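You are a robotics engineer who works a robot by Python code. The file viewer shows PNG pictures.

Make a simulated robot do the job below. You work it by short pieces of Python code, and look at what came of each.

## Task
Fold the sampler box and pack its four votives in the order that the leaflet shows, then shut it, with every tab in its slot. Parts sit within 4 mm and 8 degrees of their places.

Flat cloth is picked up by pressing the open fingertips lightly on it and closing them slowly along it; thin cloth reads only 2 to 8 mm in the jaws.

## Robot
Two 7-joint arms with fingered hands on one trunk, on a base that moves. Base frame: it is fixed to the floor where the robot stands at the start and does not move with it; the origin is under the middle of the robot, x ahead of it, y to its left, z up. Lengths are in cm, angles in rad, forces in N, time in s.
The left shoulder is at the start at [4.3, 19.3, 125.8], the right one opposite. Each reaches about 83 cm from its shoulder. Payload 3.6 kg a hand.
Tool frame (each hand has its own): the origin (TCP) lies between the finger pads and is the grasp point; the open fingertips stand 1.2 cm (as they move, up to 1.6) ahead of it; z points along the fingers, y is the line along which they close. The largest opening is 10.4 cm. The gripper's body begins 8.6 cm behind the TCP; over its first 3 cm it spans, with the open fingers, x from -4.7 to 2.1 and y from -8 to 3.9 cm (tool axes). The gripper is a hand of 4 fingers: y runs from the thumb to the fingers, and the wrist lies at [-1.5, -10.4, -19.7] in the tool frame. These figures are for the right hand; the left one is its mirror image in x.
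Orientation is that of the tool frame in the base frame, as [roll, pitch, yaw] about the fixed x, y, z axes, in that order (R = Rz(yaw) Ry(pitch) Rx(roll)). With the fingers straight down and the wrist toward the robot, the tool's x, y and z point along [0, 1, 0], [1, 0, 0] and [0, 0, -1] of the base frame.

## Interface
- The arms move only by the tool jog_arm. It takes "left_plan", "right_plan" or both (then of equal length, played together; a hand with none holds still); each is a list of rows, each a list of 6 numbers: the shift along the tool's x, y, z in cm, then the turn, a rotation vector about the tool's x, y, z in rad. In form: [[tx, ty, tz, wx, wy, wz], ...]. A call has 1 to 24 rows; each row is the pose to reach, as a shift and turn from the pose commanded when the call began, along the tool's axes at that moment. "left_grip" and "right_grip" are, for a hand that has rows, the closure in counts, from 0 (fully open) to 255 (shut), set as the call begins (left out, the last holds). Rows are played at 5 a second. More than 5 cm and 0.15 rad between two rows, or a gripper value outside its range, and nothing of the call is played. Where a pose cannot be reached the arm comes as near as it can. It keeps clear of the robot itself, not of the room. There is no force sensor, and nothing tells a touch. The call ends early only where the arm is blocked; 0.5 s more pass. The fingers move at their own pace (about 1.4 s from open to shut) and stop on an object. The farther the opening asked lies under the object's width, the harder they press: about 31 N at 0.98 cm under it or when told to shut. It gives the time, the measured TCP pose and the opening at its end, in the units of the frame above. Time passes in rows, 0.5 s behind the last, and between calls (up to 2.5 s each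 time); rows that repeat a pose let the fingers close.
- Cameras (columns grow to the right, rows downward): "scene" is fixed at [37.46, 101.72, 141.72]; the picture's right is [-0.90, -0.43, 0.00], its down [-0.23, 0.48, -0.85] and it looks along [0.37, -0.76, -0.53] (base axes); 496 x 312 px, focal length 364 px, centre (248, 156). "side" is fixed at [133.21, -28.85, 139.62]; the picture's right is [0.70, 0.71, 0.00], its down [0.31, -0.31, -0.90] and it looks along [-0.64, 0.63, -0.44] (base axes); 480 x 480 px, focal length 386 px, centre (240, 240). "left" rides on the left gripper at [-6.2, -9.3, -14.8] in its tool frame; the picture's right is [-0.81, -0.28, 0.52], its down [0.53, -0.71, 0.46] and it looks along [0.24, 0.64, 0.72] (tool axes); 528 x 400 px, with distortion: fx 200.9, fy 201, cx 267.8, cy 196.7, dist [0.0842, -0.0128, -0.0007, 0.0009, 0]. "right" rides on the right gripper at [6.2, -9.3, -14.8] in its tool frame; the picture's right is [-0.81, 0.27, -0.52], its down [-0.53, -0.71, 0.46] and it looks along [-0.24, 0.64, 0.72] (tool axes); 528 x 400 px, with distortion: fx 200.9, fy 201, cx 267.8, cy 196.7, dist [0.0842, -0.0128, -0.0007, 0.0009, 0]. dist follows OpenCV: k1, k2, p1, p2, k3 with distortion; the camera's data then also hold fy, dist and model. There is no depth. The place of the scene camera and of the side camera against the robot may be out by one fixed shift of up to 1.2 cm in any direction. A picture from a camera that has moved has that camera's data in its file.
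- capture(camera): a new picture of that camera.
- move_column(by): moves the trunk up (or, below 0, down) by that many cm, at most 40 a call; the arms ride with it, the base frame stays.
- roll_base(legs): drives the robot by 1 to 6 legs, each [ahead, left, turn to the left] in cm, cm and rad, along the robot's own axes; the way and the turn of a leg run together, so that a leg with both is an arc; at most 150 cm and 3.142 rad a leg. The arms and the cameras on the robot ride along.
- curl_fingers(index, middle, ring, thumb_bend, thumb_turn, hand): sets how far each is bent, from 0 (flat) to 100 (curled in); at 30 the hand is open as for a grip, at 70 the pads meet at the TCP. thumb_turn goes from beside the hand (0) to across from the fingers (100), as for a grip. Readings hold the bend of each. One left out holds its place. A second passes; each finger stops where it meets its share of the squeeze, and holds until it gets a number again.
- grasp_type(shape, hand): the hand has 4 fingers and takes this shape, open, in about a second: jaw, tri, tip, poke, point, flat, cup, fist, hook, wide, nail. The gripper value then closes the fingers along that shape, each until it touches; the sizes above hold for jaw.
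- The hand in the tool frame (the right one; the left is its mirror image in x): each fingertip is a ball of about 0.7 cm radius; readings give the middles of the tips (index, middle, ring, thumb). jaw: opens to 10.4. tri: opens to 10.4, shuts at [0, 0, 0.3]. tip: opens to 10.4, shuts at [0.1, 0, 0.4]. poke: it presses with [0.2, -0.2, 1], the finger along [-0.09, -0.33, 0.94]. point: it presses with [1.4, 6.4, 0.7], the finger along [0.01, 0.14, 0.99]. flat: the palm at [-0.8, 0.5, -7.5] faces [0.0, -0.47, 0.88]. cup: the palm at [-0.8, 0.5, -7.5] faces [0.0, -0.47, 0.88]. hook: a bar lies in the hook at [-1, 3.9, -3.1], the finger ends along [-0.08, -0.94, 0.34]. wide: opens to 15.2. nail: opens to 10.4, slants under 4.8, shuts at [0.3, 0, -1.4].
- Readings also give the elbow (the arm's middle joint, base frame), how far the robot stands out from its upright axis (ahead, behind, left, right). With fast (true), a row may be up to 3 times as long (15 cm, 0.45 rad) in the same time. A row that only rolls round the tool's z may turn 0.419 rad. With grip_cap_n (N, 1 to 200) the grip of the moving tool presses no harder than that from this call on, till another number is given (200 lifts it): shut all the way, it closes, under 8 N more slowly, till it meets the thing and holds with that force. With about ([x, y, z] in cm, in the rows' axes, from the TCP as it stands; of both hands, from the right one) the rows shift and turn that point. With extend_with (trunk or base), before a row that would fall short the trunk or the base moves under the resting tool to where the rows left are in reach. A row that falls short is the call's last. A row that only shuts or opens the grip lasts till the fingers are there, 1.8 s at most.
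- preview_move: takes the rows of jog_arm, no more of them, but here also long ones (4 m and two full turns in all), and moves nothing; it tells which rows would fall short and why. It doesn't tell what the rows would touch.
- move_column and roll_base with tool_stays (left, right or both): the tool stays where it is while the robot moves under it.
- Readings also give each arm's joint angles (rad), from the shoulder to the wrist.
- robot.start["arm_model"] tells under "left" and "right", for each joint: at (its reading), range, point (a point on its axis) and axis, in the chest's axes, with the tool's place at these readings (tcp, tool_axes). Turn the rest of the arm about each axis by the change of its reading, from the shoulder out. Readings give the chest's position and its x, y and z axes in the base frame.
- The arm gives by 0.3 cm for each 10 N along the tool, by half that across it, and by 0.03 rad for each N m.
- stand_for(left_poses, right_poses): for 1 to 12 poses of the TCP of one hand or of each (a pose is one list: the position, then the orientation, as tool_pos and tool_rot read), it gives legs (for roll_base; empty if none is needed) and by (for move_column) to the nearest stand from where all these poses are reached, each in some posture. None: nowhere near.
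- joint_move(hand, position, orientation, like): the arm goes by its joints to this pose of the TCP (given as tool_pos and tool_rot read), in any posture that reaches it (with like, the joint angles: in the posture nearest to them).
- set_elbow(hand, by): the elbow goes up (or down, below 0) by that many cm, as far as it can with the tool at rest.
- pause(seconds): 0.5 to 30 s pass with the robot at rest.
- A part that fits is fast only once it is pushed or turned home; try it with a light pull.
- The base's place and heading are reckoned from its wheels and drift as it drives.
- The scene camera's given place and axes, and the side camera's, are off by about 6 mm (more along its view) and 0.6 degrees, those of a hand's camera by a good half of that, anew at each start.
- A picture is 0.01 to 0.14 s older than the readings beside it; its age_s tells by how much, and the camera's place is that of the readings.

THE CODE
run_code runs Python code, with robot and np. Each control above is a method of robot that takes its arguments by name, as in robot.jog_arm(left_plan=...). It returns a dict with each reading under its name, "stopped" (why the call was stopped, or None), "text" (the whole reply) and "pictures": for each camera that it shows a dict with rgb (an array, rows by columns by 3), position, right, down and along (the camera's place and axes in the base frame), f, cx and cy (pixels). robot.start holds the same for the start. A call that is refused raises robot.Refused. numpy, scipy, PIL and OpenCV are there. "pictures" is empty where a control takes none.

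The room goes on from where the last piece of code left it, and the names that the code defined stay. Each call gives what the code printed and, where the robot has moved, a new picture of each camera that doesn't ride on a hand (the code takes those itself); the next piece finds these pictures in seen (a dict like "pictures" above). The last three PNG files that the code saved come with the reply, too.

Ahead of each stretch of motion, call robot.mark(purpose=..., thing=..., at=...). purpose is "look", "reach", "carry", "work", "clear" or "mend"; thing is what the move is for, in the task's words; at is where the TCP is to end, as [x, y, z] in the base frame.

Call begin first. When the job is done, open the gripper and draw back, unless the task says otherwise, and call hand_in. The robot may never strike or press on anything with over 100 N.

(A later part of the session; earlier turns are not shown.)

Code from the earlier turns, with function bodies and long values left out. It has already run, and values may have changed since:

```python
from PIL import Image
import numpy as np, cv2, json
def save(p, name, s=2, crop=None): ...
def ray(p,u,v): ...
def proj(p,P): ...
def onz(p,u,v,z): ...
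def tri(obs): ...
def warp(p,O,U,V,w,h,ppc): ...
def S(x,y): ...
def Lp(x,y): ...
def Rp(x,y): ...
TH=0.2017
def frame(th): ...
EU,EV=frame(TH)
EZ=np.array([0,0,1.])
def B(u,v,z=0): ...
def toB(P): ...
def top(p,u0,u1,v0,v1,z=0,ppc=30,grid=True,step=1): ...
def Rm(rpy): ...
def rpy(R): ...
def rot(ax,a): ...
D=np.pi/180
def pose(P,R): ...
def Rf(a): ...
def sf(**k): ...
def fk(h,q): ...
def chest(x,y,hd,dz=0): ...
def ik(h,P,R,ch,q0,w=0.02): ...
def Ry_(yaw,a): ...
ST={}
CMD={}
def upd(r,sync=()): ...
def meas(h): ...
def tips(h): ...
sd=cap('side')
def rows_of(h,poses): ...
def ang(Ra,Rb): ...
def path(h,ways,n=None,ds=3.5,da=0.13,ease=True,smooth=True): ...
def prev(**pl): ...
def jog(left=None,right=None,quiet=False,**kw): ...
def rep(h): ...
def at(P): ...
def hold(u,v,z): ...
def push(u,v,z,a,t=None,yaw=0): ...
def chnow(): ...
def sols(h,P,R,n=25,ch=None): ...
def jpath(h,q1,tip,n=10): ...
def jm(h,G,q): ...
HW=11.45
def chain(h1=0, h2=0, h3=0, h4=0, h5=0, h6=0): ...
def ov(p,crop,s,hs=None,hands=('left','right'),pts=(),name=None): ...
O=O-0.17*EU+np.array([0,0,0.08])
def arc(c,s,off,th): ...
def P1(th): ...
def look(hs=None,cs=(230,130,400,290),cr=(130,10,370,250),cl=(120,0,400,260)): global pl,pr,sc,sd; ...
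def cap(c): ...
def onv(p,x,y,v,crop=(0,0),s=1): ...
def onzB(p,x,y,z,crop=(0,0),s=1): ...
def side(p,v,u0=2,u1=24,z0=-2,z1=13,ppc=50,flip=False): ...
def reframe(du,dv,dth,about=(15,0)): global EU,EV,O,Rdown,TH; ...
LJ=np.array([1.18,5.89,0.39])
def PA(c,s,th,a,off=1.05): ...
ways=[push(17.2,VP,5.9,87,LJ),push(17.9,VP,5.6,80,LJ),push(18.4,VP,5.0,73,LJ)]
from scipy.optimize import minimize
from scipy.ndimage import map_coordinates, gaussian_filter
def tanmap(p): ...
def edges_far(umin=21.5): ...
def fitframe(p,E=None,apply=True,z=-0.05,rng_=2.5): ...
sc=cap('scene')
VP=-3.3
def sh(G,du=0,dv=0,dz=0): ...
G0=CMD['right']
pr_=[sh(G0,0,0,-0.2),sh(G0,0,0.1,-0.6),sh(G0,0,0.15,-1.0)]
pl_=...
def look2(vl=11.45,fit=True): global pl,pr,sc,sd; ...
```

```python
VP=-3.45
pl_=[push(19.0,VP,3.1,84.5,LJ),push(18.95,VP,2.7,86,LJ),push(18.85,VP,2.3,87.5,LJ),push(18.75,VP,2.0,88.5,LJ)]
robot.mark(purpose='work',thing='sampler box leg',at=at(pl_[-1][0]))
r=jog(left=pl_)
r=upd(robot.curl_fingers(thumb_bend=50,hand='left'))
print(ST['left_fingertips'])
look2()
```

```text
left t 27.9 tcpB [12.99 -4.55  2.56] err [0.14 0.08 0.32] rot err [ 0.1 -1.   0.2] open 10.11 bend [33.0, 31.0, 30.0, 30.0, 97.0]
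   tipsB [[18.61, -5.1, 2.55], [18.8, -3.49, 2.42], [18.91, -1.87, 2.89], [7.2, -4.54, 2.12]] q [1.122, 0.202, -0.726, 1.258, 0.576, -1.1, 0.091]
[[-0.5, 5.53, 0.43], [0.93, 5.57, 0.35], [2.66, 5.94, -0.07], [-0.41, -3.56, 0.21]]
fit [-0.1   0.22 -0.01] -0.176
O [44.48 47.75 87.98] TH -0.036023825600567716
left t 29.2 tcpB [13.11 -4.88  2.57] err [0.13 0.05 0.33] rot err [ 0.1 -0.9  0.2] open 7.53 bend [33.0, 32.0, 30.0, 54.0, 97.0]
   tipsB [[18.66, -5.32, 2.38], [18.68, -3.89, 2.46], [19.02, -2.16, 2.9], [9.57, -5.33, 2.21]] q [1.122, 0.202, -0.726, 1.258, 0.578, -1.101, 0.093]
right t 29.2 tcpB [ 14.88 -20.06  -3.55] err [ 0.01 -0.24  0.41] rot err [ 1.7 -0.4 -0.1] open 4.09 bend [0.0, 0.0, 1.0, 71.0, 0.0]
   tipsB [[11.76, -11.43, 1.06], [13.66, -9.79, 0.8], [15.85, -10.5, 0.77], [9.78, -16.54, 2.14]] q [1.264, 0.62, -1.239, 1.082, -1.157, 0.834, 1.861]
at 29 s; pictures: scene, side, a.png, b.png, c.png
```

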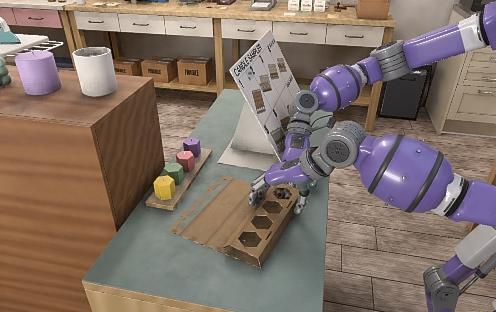

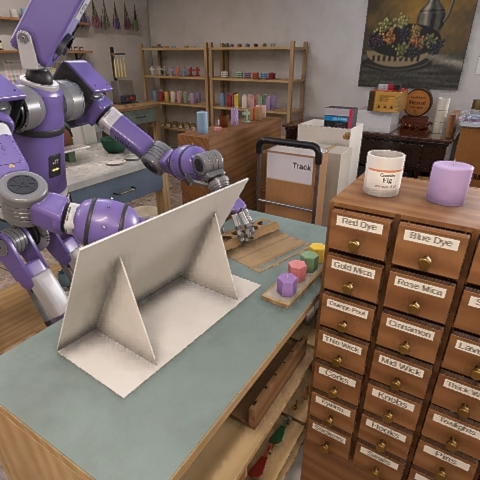

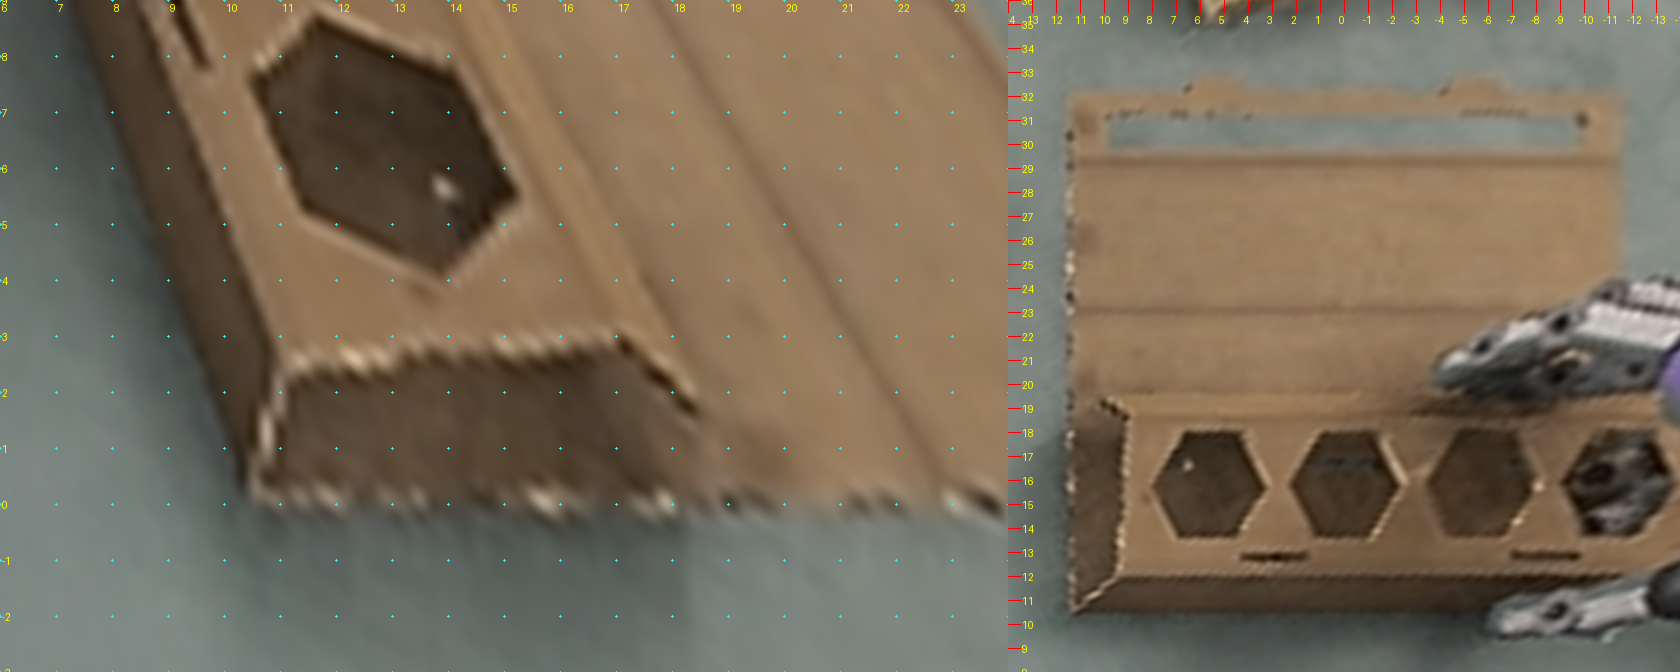

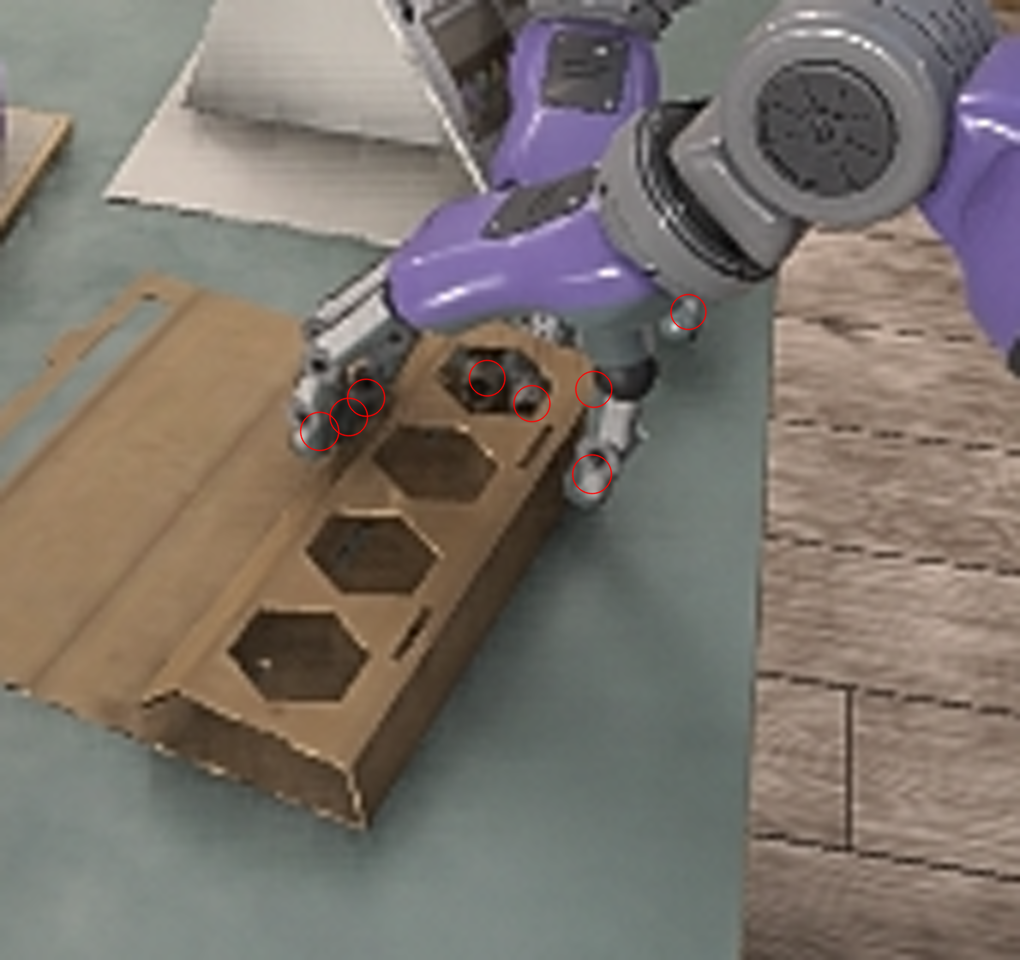

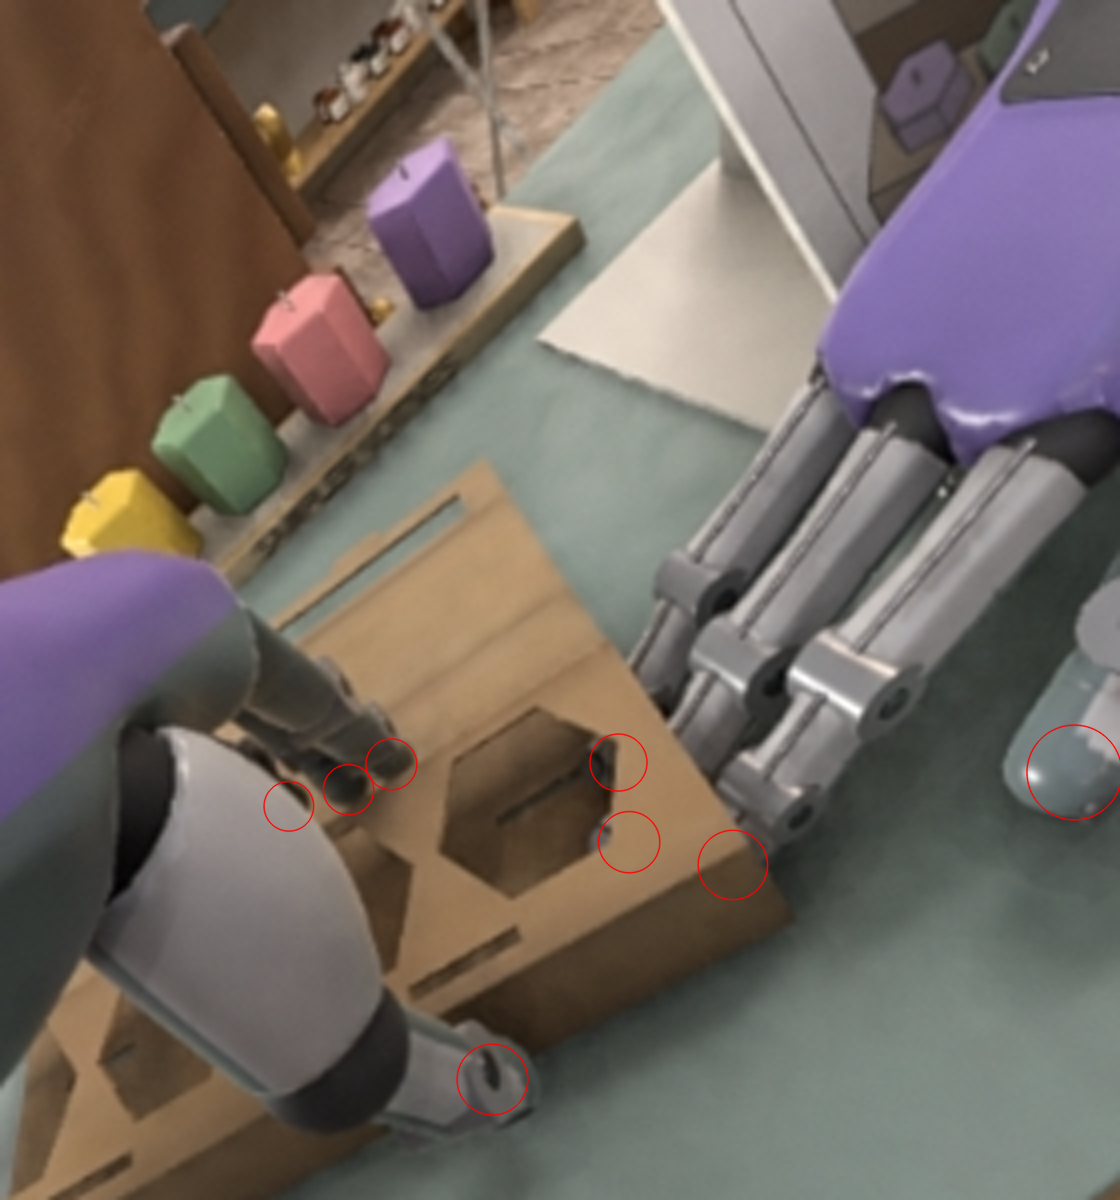

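```python
G0=CMD['left']
pl_=[sh(G0,0,0,-0.35),sh(G0,0.0,0,-0.7)]
robot.mark(purpose='work',thing='sampler box leg',at=at(pl_[-1][0]))
r=jog(left=pl_,grip_cap_n=30)
r=upd(robot.curl_fingers(index=39,middle=39,ring=41,thumb_bend=54,hand='left'))
print(ST['left_fingertips'])
look2()
```

```text
left t 30.1 tcpB [13.22 -4.99  1.8 ] err [ 0.23 -0.05  0.26] rot err [-0.1 -0.9  0.1] open 7.45 bend [33.0, 32.0, 30.0, 53.0, 97.0]
   tipsB [[18.71, -5.46, 1.63], [18.79, -4.01, 1.68], [19.13, -2.28, 2.11], [9.68, -5.43, 1.37]] q [1.119, 0.195, -0.728, 1.236, 0.576, -1.082, 0.084]
[[-0.68, 6.21, 0.11], [1.16, 4.25, 0.4], [2.74, 4.4, 0.05], [-0.45, -2.55, 0.2]]
fit [0.31 0.35 0.03] -0.177
O [44.79 47.29 87.98] TH -0.0040251432489541855
left t 31.4 tcpB [12.44 -4.89  1.32] err [-0.07 -0.   -0.22] rot err [ 0.1  0.3 -0.1] open 7.23 bend [28.0, 43.0, 43.0, 55.0, 98.0]
   tipsB [[18.63, -5.74, 1.34], [16.73, -3.84, 1.01], [16.91, -2.27, 1.37], [9.89, -5.27, 1.06]] q [1.121, 0.195, -0.731, 1.227, 0.585, -1.094, 0.075]
right t 31.4 tcpB [ 13.92 -19.65  -3.45] err [-0.    0.17  0.51] rot err [ 1.2 -0.3 -0.1] open 4.16 bend [0.0, 0.0, 1.0, 71.0, 0.0]
   tipsB [[11.27, -10.84, 1.25], [13.11, -9.41, 0.82], [15.22, -10.15, 0.72], [8.95, -15.93, 2.23]] q [1.271, 0.616, -1.244, 1.082, -1.161, 0.836, 1.874]
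at 31 s; pictures: scene, side, a.png, b.png, c.png
```

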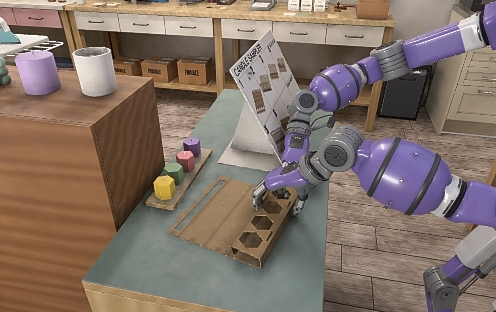

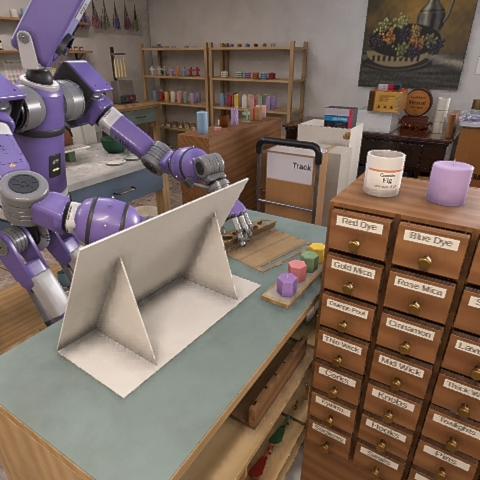

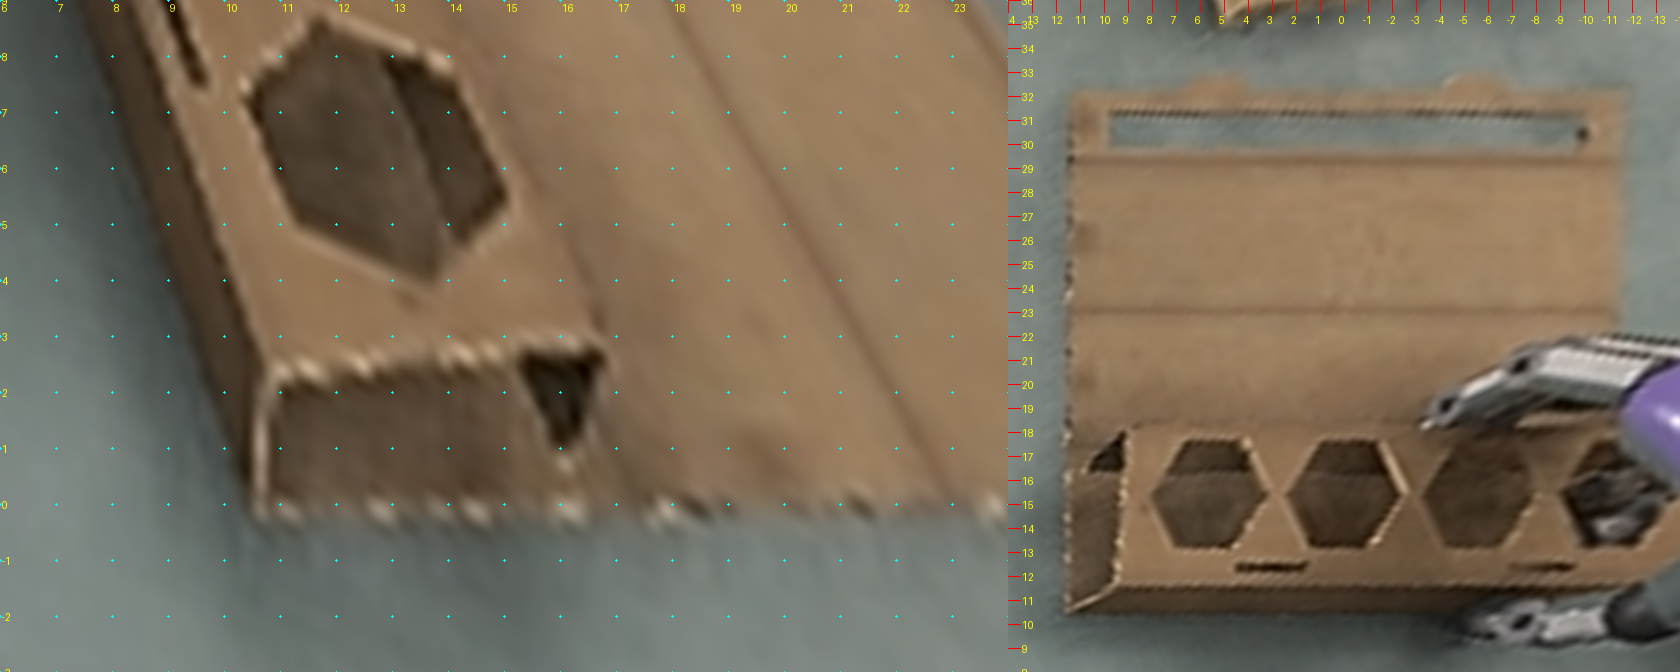

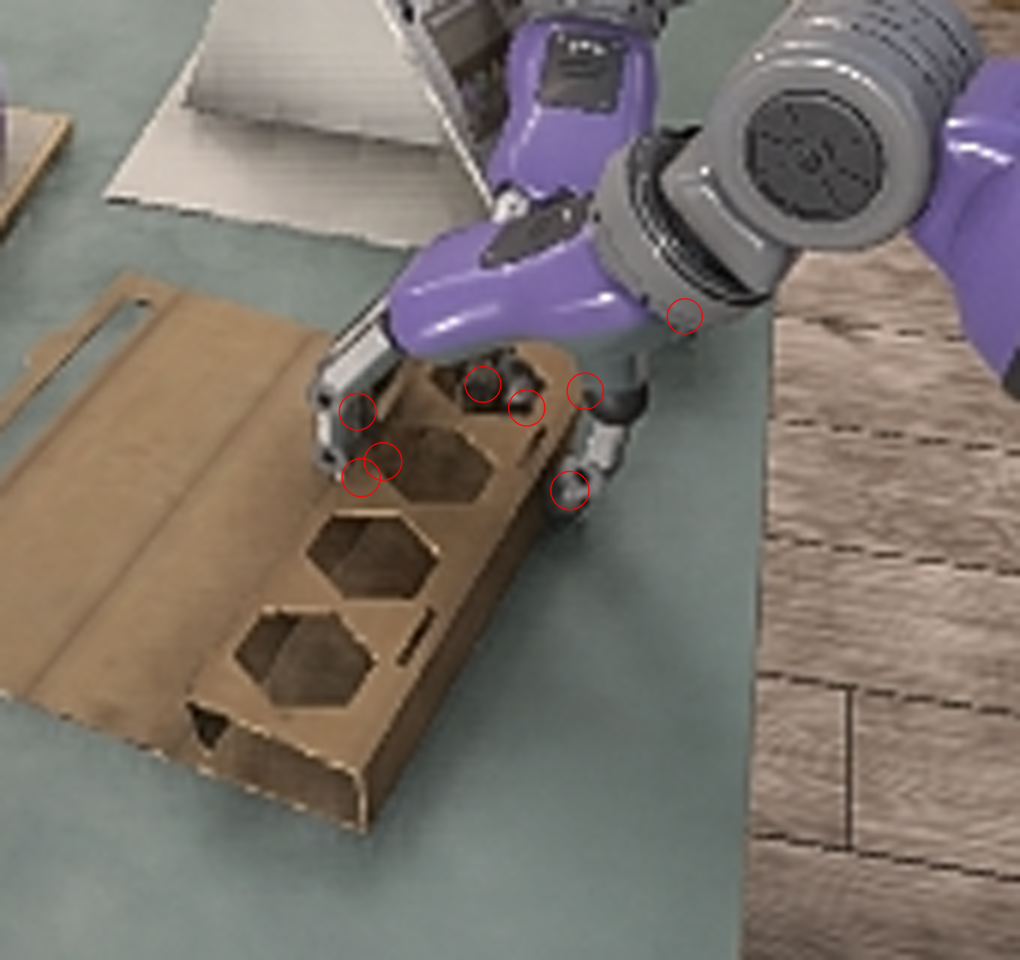

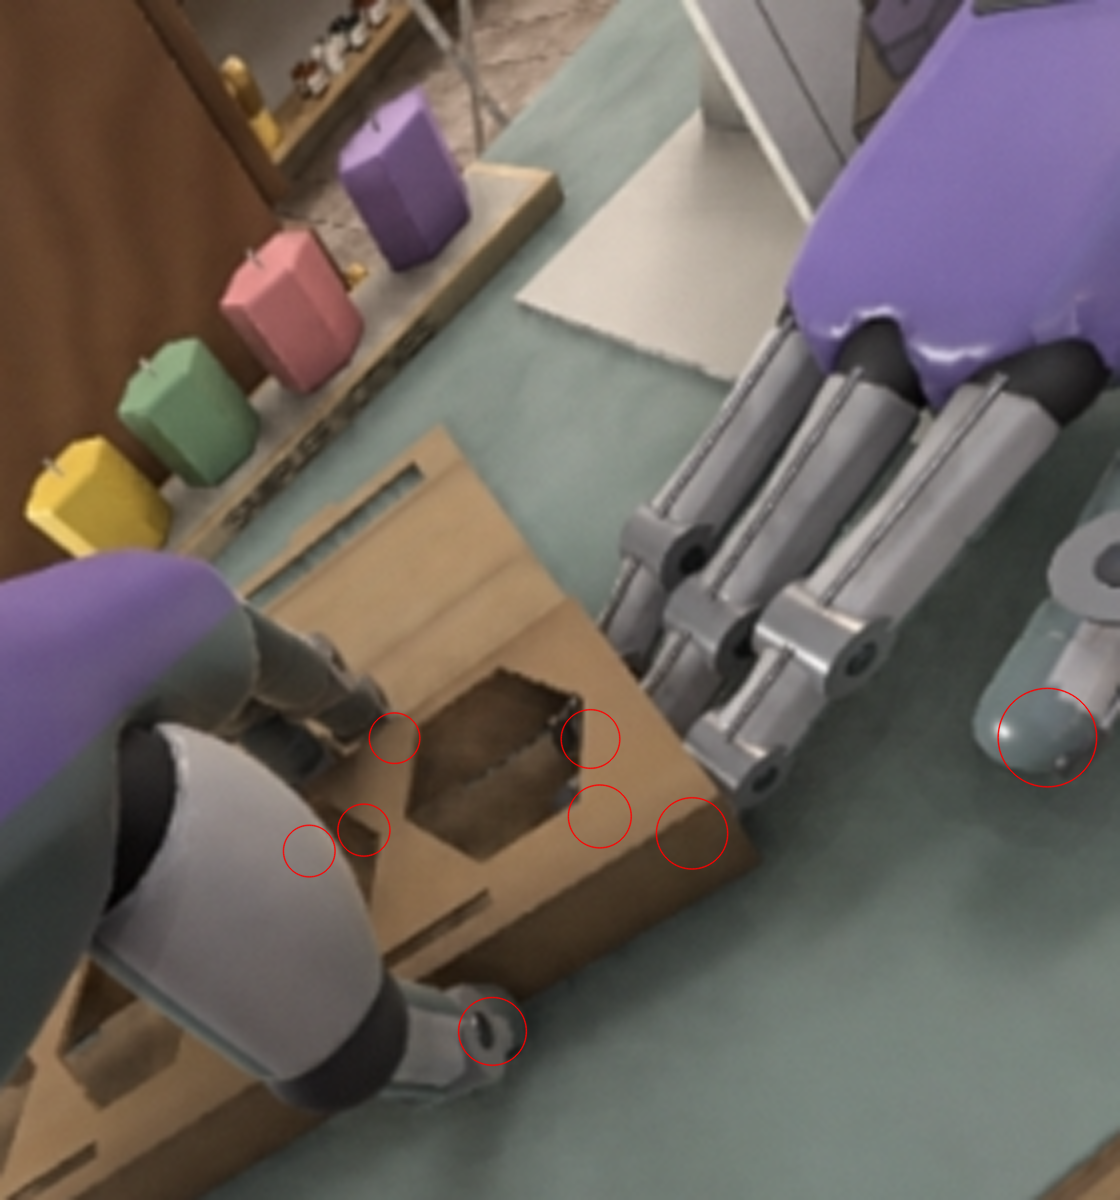

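```python
robot.mark(purpose='work',thing='sampler box deck',at=at(B(16,-19,0)))
r=upd(robot.curl_fingers(index=0,middle=0,ring=0,hand='right'))
G0=CMD['right']; RMID=np.array([-1.05,10.6,-2.02])
fd=G0[1]@np.array([0,1,0.]); fd[2]=0; fd/=np.linalg.norm(fd)
def out(d,z): return (G0[0]-d*fd+z*EZ,G0[1])
RP=Ry_(96,84)
def rpress(u,v,z,R=None): 
    R=RP if R is None else R
    return (B(u,v,z)-R@RMID,R)
pr_=[out(0.1,0.5),out(0.7,0.85),out(1.8,1.2),out(3.0,1.6),out(3.7,2.8)]
CMD_s=CMD['right']; CMD['right']=pr_[-1]; pr_+=path('right',[rpress(14.5,-12.5,4.4),rpress(15.8,-10.0,4.3)],n=4); CMD['right']=CMD_s
p=prev(right=pr_)
r=jog(right=pr_)
look2()
```

```text
every row is in reach
right fingertips at the last pose, as now bent (base frame): [[58.5, 36.0, 92.7], [60.9, 37.3, 92.4], [63.1, 36.5, 92.6], [56.1, 31.5, 94.4]]
right t 35.0 tcpB [ 15.8 -20.3   1.2] err [-0.03  0.09  0.02] rot err [ 0.2 -0.  -0. ] open 3.93 bend [2.0, 0.0, 0.0, 71.0, 0.0]
   tipsB [[13.88, -11.41, 4.48], [15.81, -9.76, 4.49], [18.07, -10.39, 4.75], [11.22, -15.62, 6.49]] q [1.403, 0.679, -1.323, 1.203, -1.292, 0.834, 2.183]
fit [1.08 1.4  0.06] -0.186
O [45.91 47.24 87.98] TH 0.05388190662489659
left t 35.0 tcpB [11.18 -5.52  1.43] err [ 0.09 -0.03 -0.11] rot err [ 0.1 -0.1  0.2] open 7.9 bend [21.0, 39.0, 44.0, 55.0, 99.0]
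   tipsB [[18.37, -7.14, 2.23], [16.05, -4.74, 1.19], [15.53, -3.18, 1.54], [9.14, -5.78, 1.35]] q [1.121, 0.194, -0.731, 1.229, 0.578, -1.089, 0.082]
right t 35.0 tcpB [ 13.48 -21.06   1.2 ] err [-0.03  0.09  0.02] rot err [ 0.2 -0.  -0. ] open 3.93 bend [2.0, 0.0, 0.0, 71.0, 0.0]
   tipsB [[12.08, -12.08, 4.48], [14.1, -10.55, 4.49], [16.32, -11.31, 4.75], [9.18, -16.13, 6.49]] q [1.403, 0.679, -1.323, 1.203, -1.292, 0.834, 2.183]
at 36 s; pictures: scene, side, a.png, b.png, c.png
```

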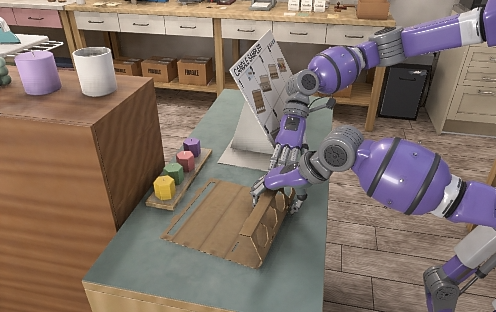

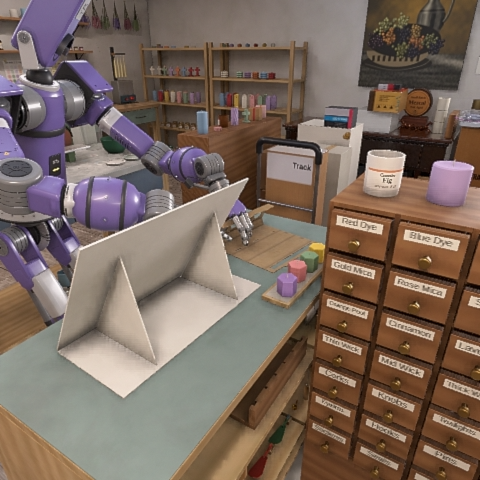

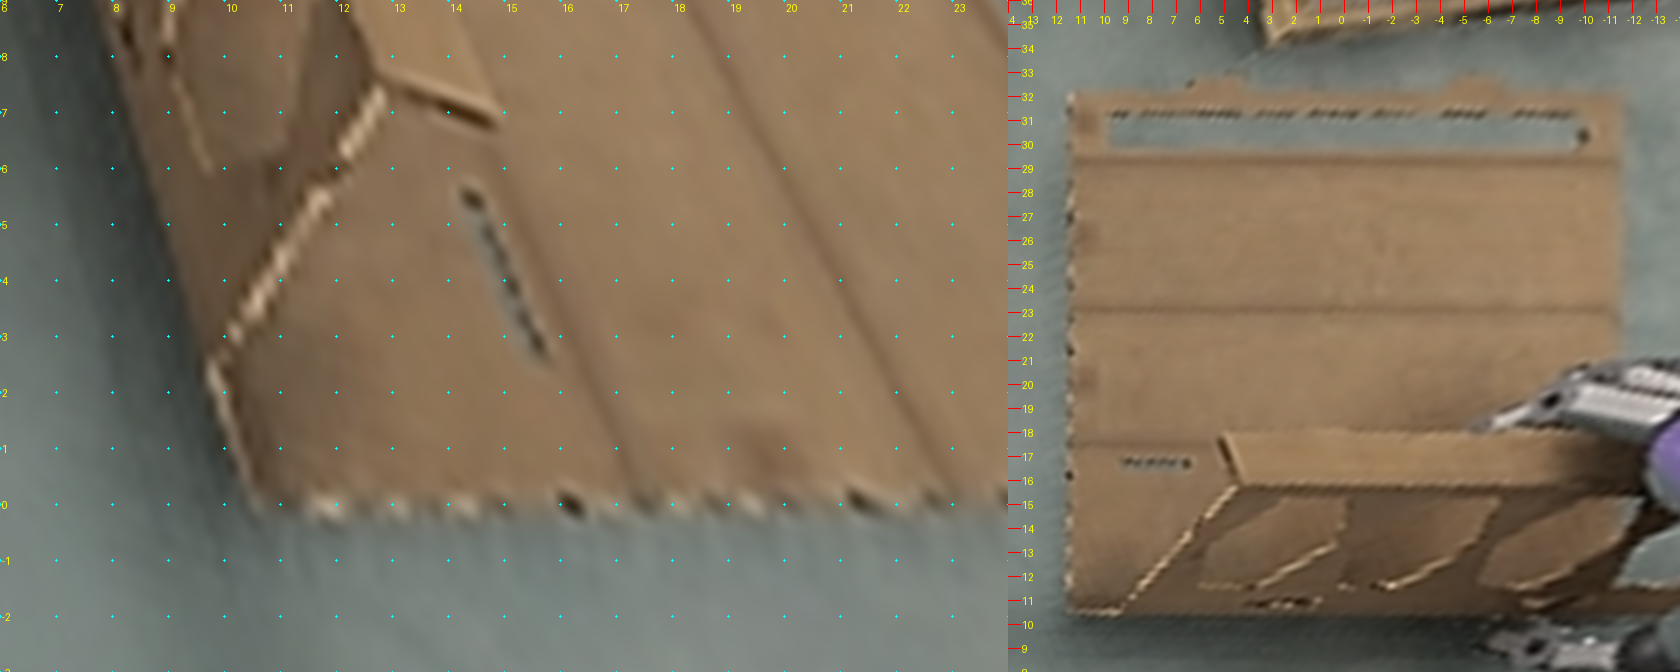

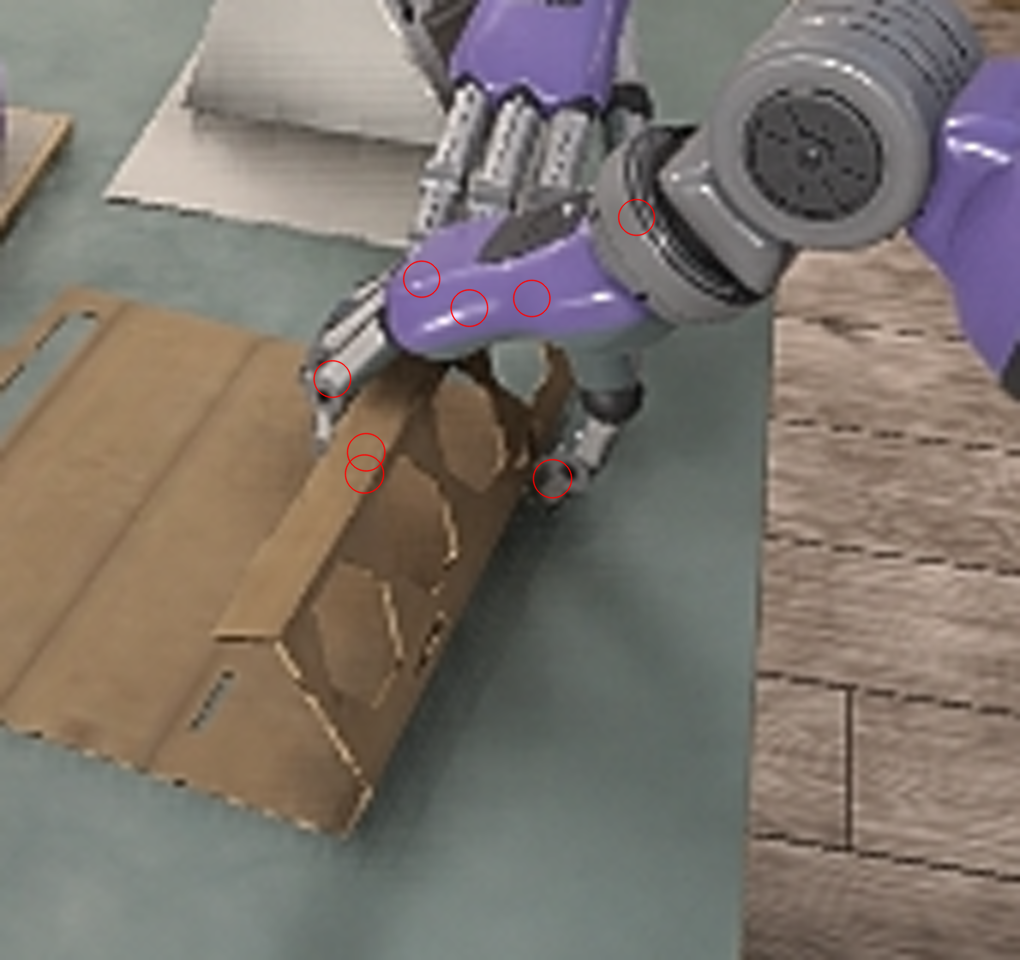

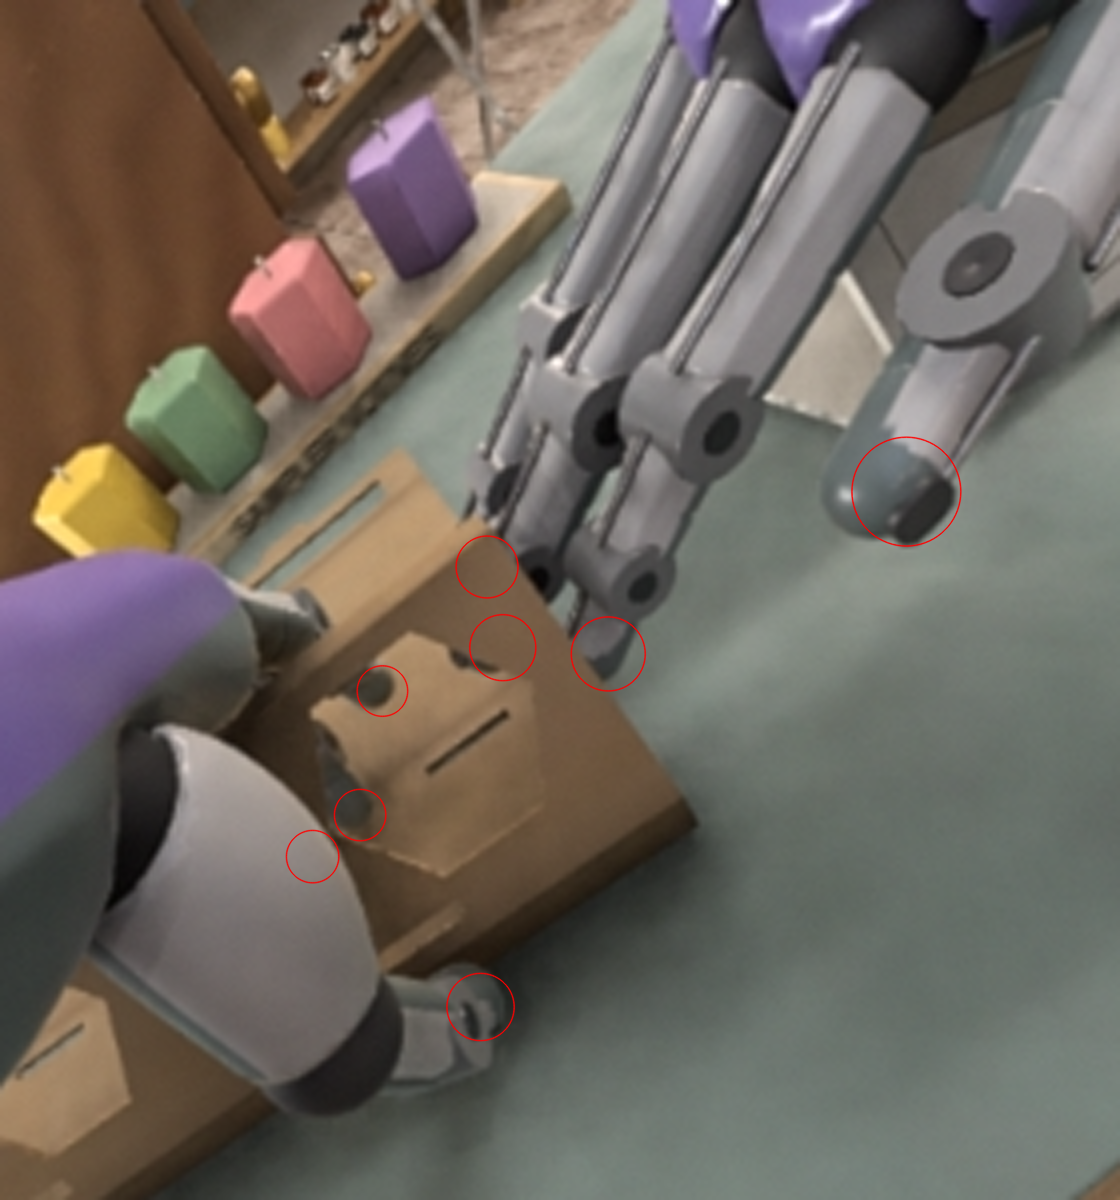

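```python
def tcp(u,v,z,a=90,yaw=0): return (B(u,v,z),Ry_(yaw,a))
RP=Ry_(92,84)
pl_=[sh(CMD['left'],0,0,0.1)]+path('left',[tcp(12.6,-3.5,1.7),tcp(13.55,-0.5,1.7),tcp(13.55,-0.5,0.95)],n=8)
G0=CMD['right']
pr_=path('right',[sh(G0,0.2,-2.6,0.6),rpress(12.5,-13.4,9.3),rpress(11.8,-9.5,10.2)],n=9)
p=prev(left=pl_,right=pr_)
robot.mark(purpose='mend',thing='sampler box deck',at=at(pr_[-1][0]))
r=jog(left=pl_,right=pr_,left_grip=0)
print(ST['left_shape'])
look2()
```

```text
every row is in reach
left fingertips at the last pose, as now bent (base frame): [[67.1, 46.8, 89.7], [64.2, 48.8, 88.5], [63.4, 50.4, 88.9], [57.5, 47.0, 88.9]]
right fingertips at the last pose, as now bent (base frame): [[55.8, 37.3, 98.8], [58.3, 38.4, 98.2], [60.4, 37.6, 98.5], [53.6, 32.7, 100.3]]
left t 38.0 tcpB [13.71 -0.61  1.26] err [ 0.16 -0.11  0.31] rot err [ 0.2 -0.6  0. ] open 9.69 bend [30.0, 30.0, 30.0, 35.0, 97.0]
   tipsB [[19.55, -1.12, 1.08], [19.59, 0.39, 1.05], [19.65, 2.2, 1.34], [7.83, -0.64, 1.13]] q [1.227, 0.15, -0.693, 0.96, 0.611, -1.014, 0.005]
right t 38.0 tcpB [ 11.03 -19.75   6.87] err [-0.08  0.11 -0.21] rot err [0.2 0.2 0.2] open 3.92 bend [0.0, 0.0, 0.0, 71.0, 0.0]
   tipsB [[9.5, -10.41, 10.4], [11.72, -9.4, 9.99], [13.89, -10.28, 10.29], [6.8, -14.78, 12.18]] q [1.496, 0.747, -1.351, 1.424, -1.384, 0.846, 2.438]
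jaw
fit [ 0.83  0.95 -0.01] -0.186
O [46.68 48.52 87.98] TH 0.04243469777487339
left t 38.0 tcpB [12.89 -1.69  1.26] err [ 0.16 -0.1   0.31] rot err [ 0.2 -0.6  0. ] open 9.69 bend [30.0, 30.0, 30.0, 35.0, 97.0]
   tipsB [[18.74, -2.14, 1.08], [18.76, -0.63, 1.05], [18.81, 1.18, 1.34], [7.01, -1.79, 1.13]] q [1.227, 0.15, -0.693, 0.96, 0.611, -1.014, 0.005]
right t 38.0 tcpB [ 10.44 -20.87   6.87] err [-0.08  0.11 -0.21] rot err [0.2 0.2 0.2] open 3.92 bend [0.0, 0.0, 0.0, 71.0, 0.0]
   tipsB [[8.8, -11.54, 10.4], [11.01, -10.51, 9.99], [13.19, -11.36, 10.29], [6.14, -15.94, 12.18]] q [1.496, 0.747, -1.351, 1.424, -1.384, 0.846, 2.438]
at 38 s; pictures: scene, side, a.png, b.png, c.png
```

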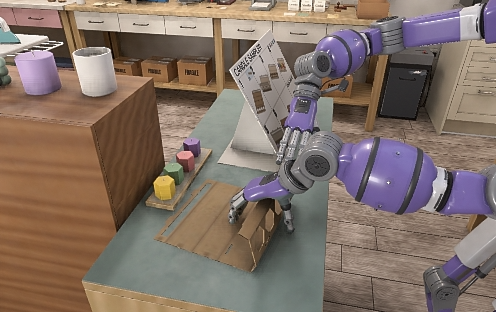

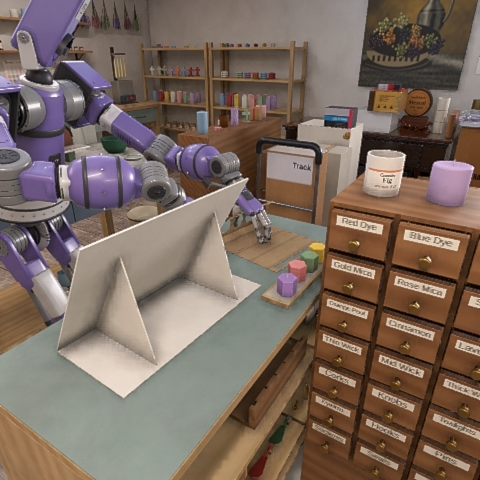

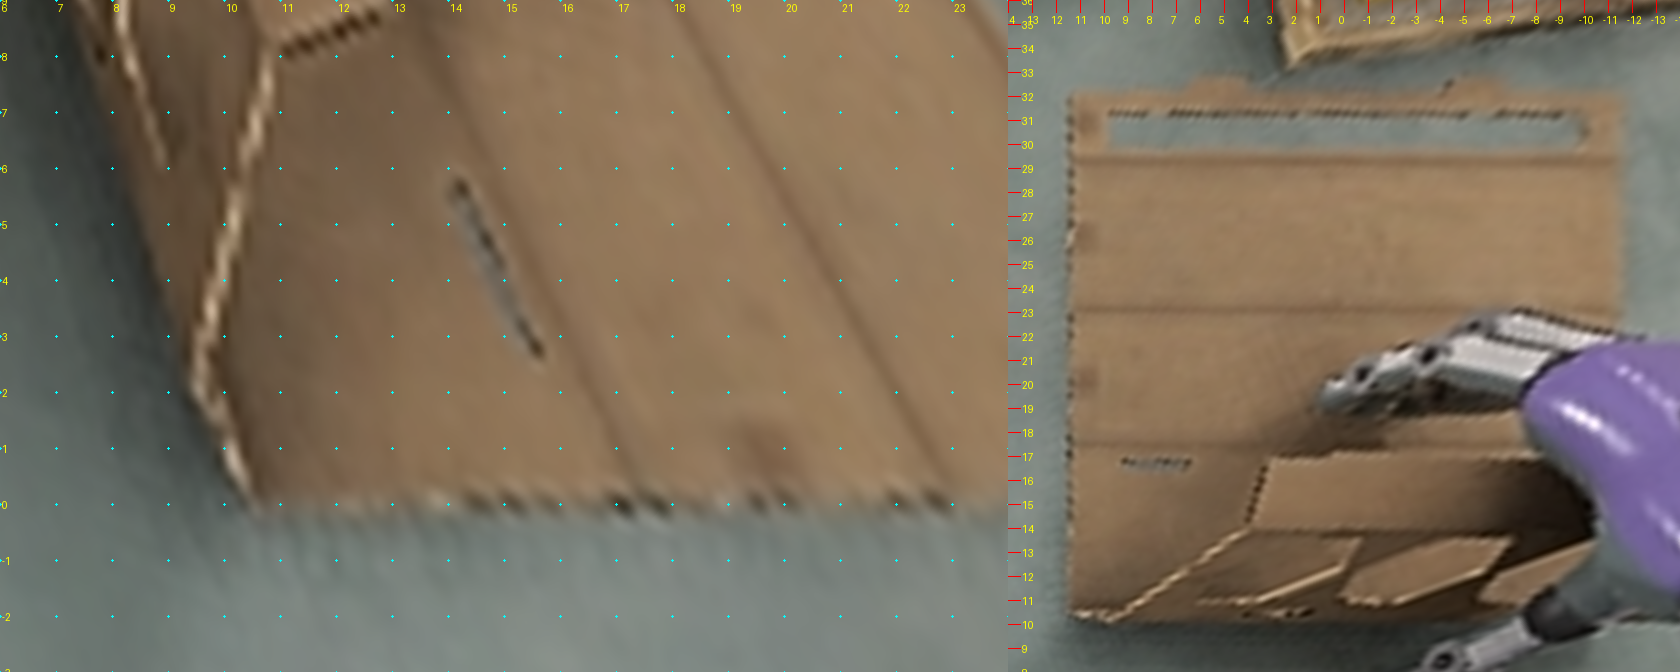

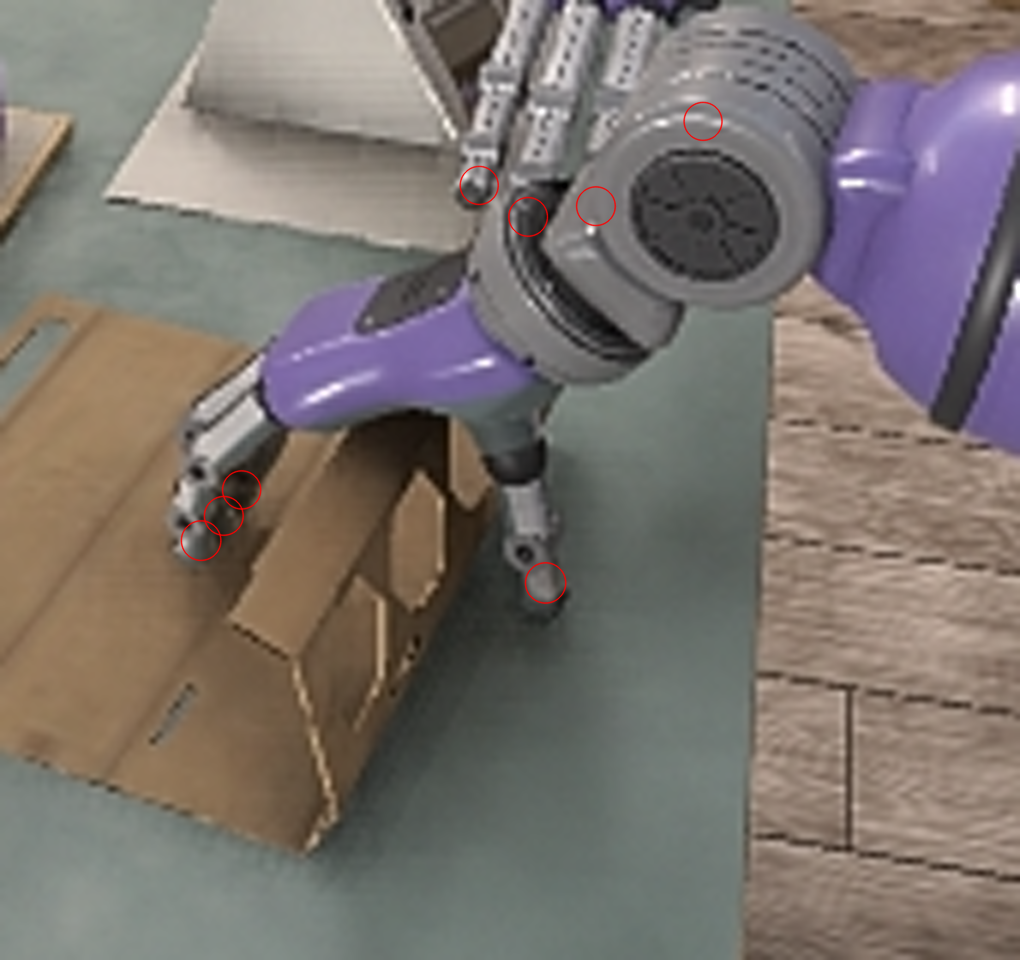

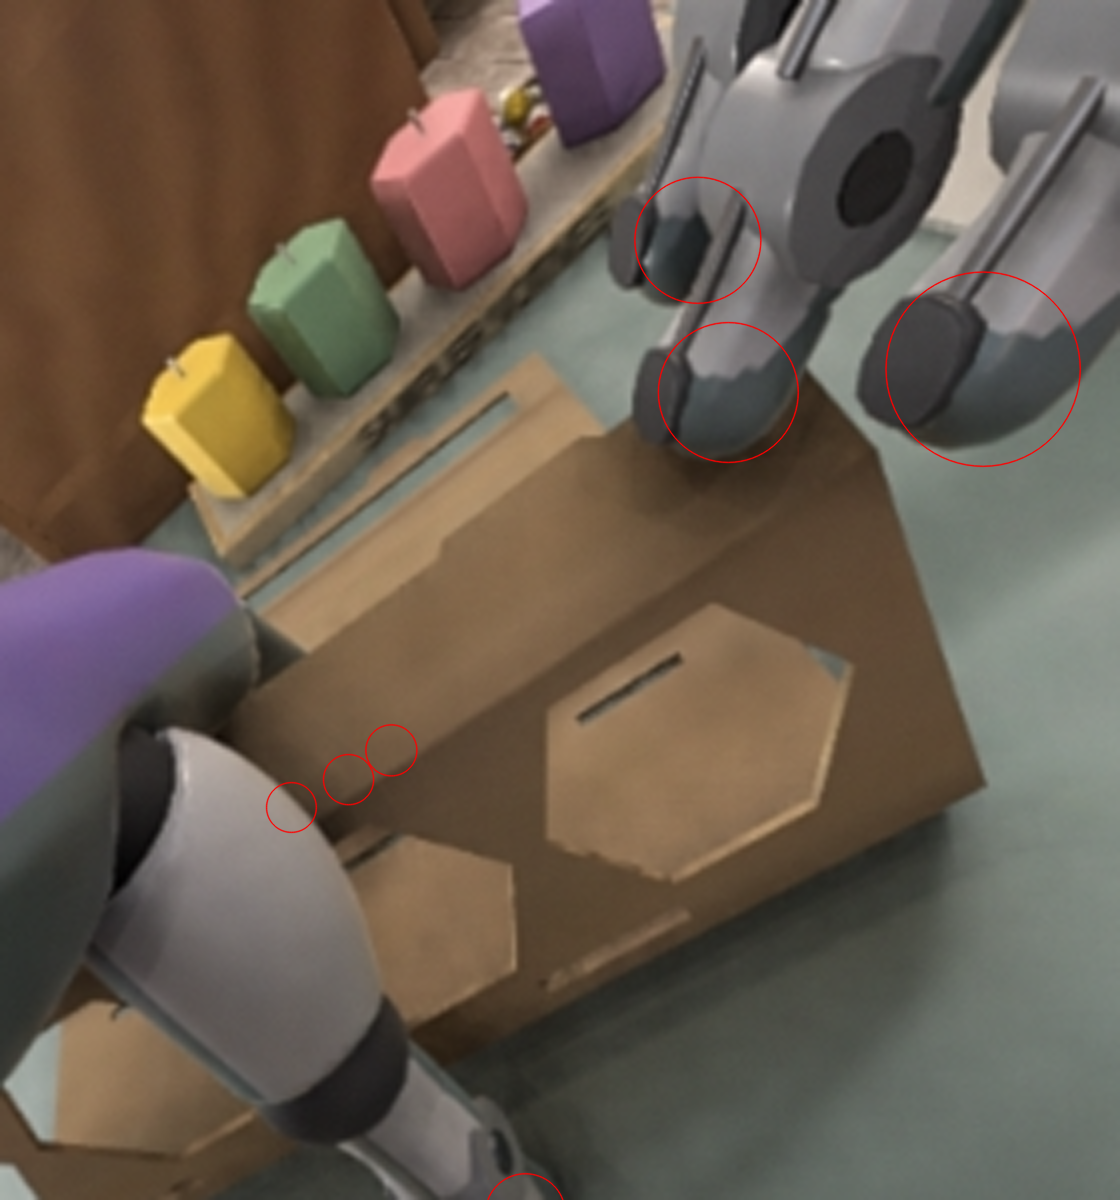

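```python
from scipy.optimize import brentq
def Cst(sig):
    def g(d1):
        h1=63+d1; d2=77-sig-d1
        p2=np.array([10.55,-0.1])+2.5*np.array([-np.cos(h1*D),np.sin(h1*D)]); p3=p2+6.05*np.array([np.cos(sig*D),np.sin(sig*D)])
        return d1*(p3[0]-p2[0])-d2*(p3[0]-10.55),h1,p2,p3
    d1=brentq(lambda x:g(x)[0],-1,77-sig+1) if sig<77 else 0
    return g(d1)[1:]
def RR(roll): return rot(EV,-roll*D)@Ry_(90,84)
def Pc(sig,v=-6.1,back=0):
    h1,p2,p3=Cst(sig); roll=20*np.clip((sig-4)/73,0,1); n=45-(20-roll)
    if sig>=n: b=p3+(0.75+back)*np.array([-np.sin(n*D),np.cos(n*D)])
    else: b=p3-0.7*(n-sig)*D*np.array([np.cos(sig*D),np.sin(sig*D)])*0.6+0.75*np.array([-np.sin(sig*D),np.cos(sig*D)])
    return rpress(b[0],v,b[1],RR(roll))
for s in(77,70,60,50,40,30,20,10,4): print(s,Cst(s),toB(Pc(s)[0]+Pc(s)[1]@RMID))
G=Pc(77); print([toB(G[0]+G[1]@np.array(t)) for t in ST['right_fingertips']])
pr_=path('right',[Pc(77,-6.3,1.0)],n=4)+[Pc(77,back=0.3),Pc(75),Pc(71),Pc(67),Pc(63),Pc(59),Pc(55),Pc(50)]
G0=CMD['left']
pl_=[G0]*8+[sh(G0,0,0,0.7),sh(G0,0.6,0.4,1.2),tcp(14.1,-0.9,2.1),tcp(14.15,-0.7,2.1)]
p=prev(left=pl_,right=pr_)
robot.mark(purpose='work',thing='sampler box deck',at=at(pr_[-1][0]))
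r=jog(left=pl_,right=pr_,quiet=True)
look2()
```

```text
77 (63, array([9.42, 2.13]), array([10.78,  8.02])) [10.25 -6.1   8.55]
70 (65.31932263556494, array([9.51, 2.17]), array([11.58,  7.86])) [11.06 -6.1   8.4 ]
60 (70.10951464962903, array([9.7 , 2.25]), array([12.72,  7.49])) [12.24 -6.1   8.06]
50 (75.30117609460635, array([9.92, 2.32]), array([13.8 ,  6.95])) [13.35 -6.1   7.55]
40 (80.6524315057868, array([10.14,  2.37]), array([14.78,  6.26])) [14.35 -6.1   6.87]
30 (86.11377157995551, array([10.38,  2.39]), array([15.62,  5.42])) [15.23 -6.1   6.06]
20 (91.68284237018315, array([10.62,  2.4 ]), array([16.31,  4.47])) [15.99 -6.1   5.15]
10 (97.37896709730636, array([10.87,  2.38]), array([16.83,  3.43])) [16.58 -6.1   4.15]
4 (100.8723132091565, array([11.02,  2.36]), array([17.06,  2.78])) [16.85 -6.1   3.51]
[array([ 8.02, -7.03,  8.15]), array([10.28, -6.11,  8.54]), array([12.18, -7.07,  9.56]), array([  4.71, -11.28,   8.83])]
every row is in reach
left fingertips at the last pose, as now bent (base frame): [[66.7, 48.1, 89.8], [66.7, 49.8, 89.7], [66.7, 51.5, 90.1], [55.0, 48.2, 90.0]]
right fingertips at the last pose, as now bent (base frame): [[58.0, 41.9, 95.4], [60.3, 43.0, 95.5], [62.3, 42.1, 96.3], [55.1, 37.5, 96.5]]
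fit [0.94 0.71 0.05] -0.176
O [47.67 48.03 87.98] TH 0.0920157788137846
left t 43.9 tcpB [13.37 -0.66  2.07] err [ 0.22  0.16 -0.03] rot err [ 0.  0. -0.] open 9.75 bend [30.0, 30.0, 30.0, 35.0, 97.0]
   tipsB [[19.18, -1.47, 1.83], [19.26, 0.13, 1.61], [19.45, 1.84, 2.08], [7.5, -0.4, 2.0]] q [1.304, 0.11, -0.681, 0.813, 0.651, -0.99, -0.073]
right t 43.9 tcpB [ 11.11 -16.44   4.24] err [-0.11  0.04 -0.04] rot err [ 0.2 -0.2  0.4] open 3.92 bend [0.0, 0.0, 0.0, 71.0, 0.0]
   tipsB [[9.59, -6.97, 7.43], [11.81, -6.08, 7.54], [13.98, -7.04, 8.36], [6.21, -11.1, 8.51]] q [1.443, 0.634, -1.347, 1.396, -1.752, 0.693, 2.588]
at 44 s; pictures: scene, side, a.png, b.png, c.png
```

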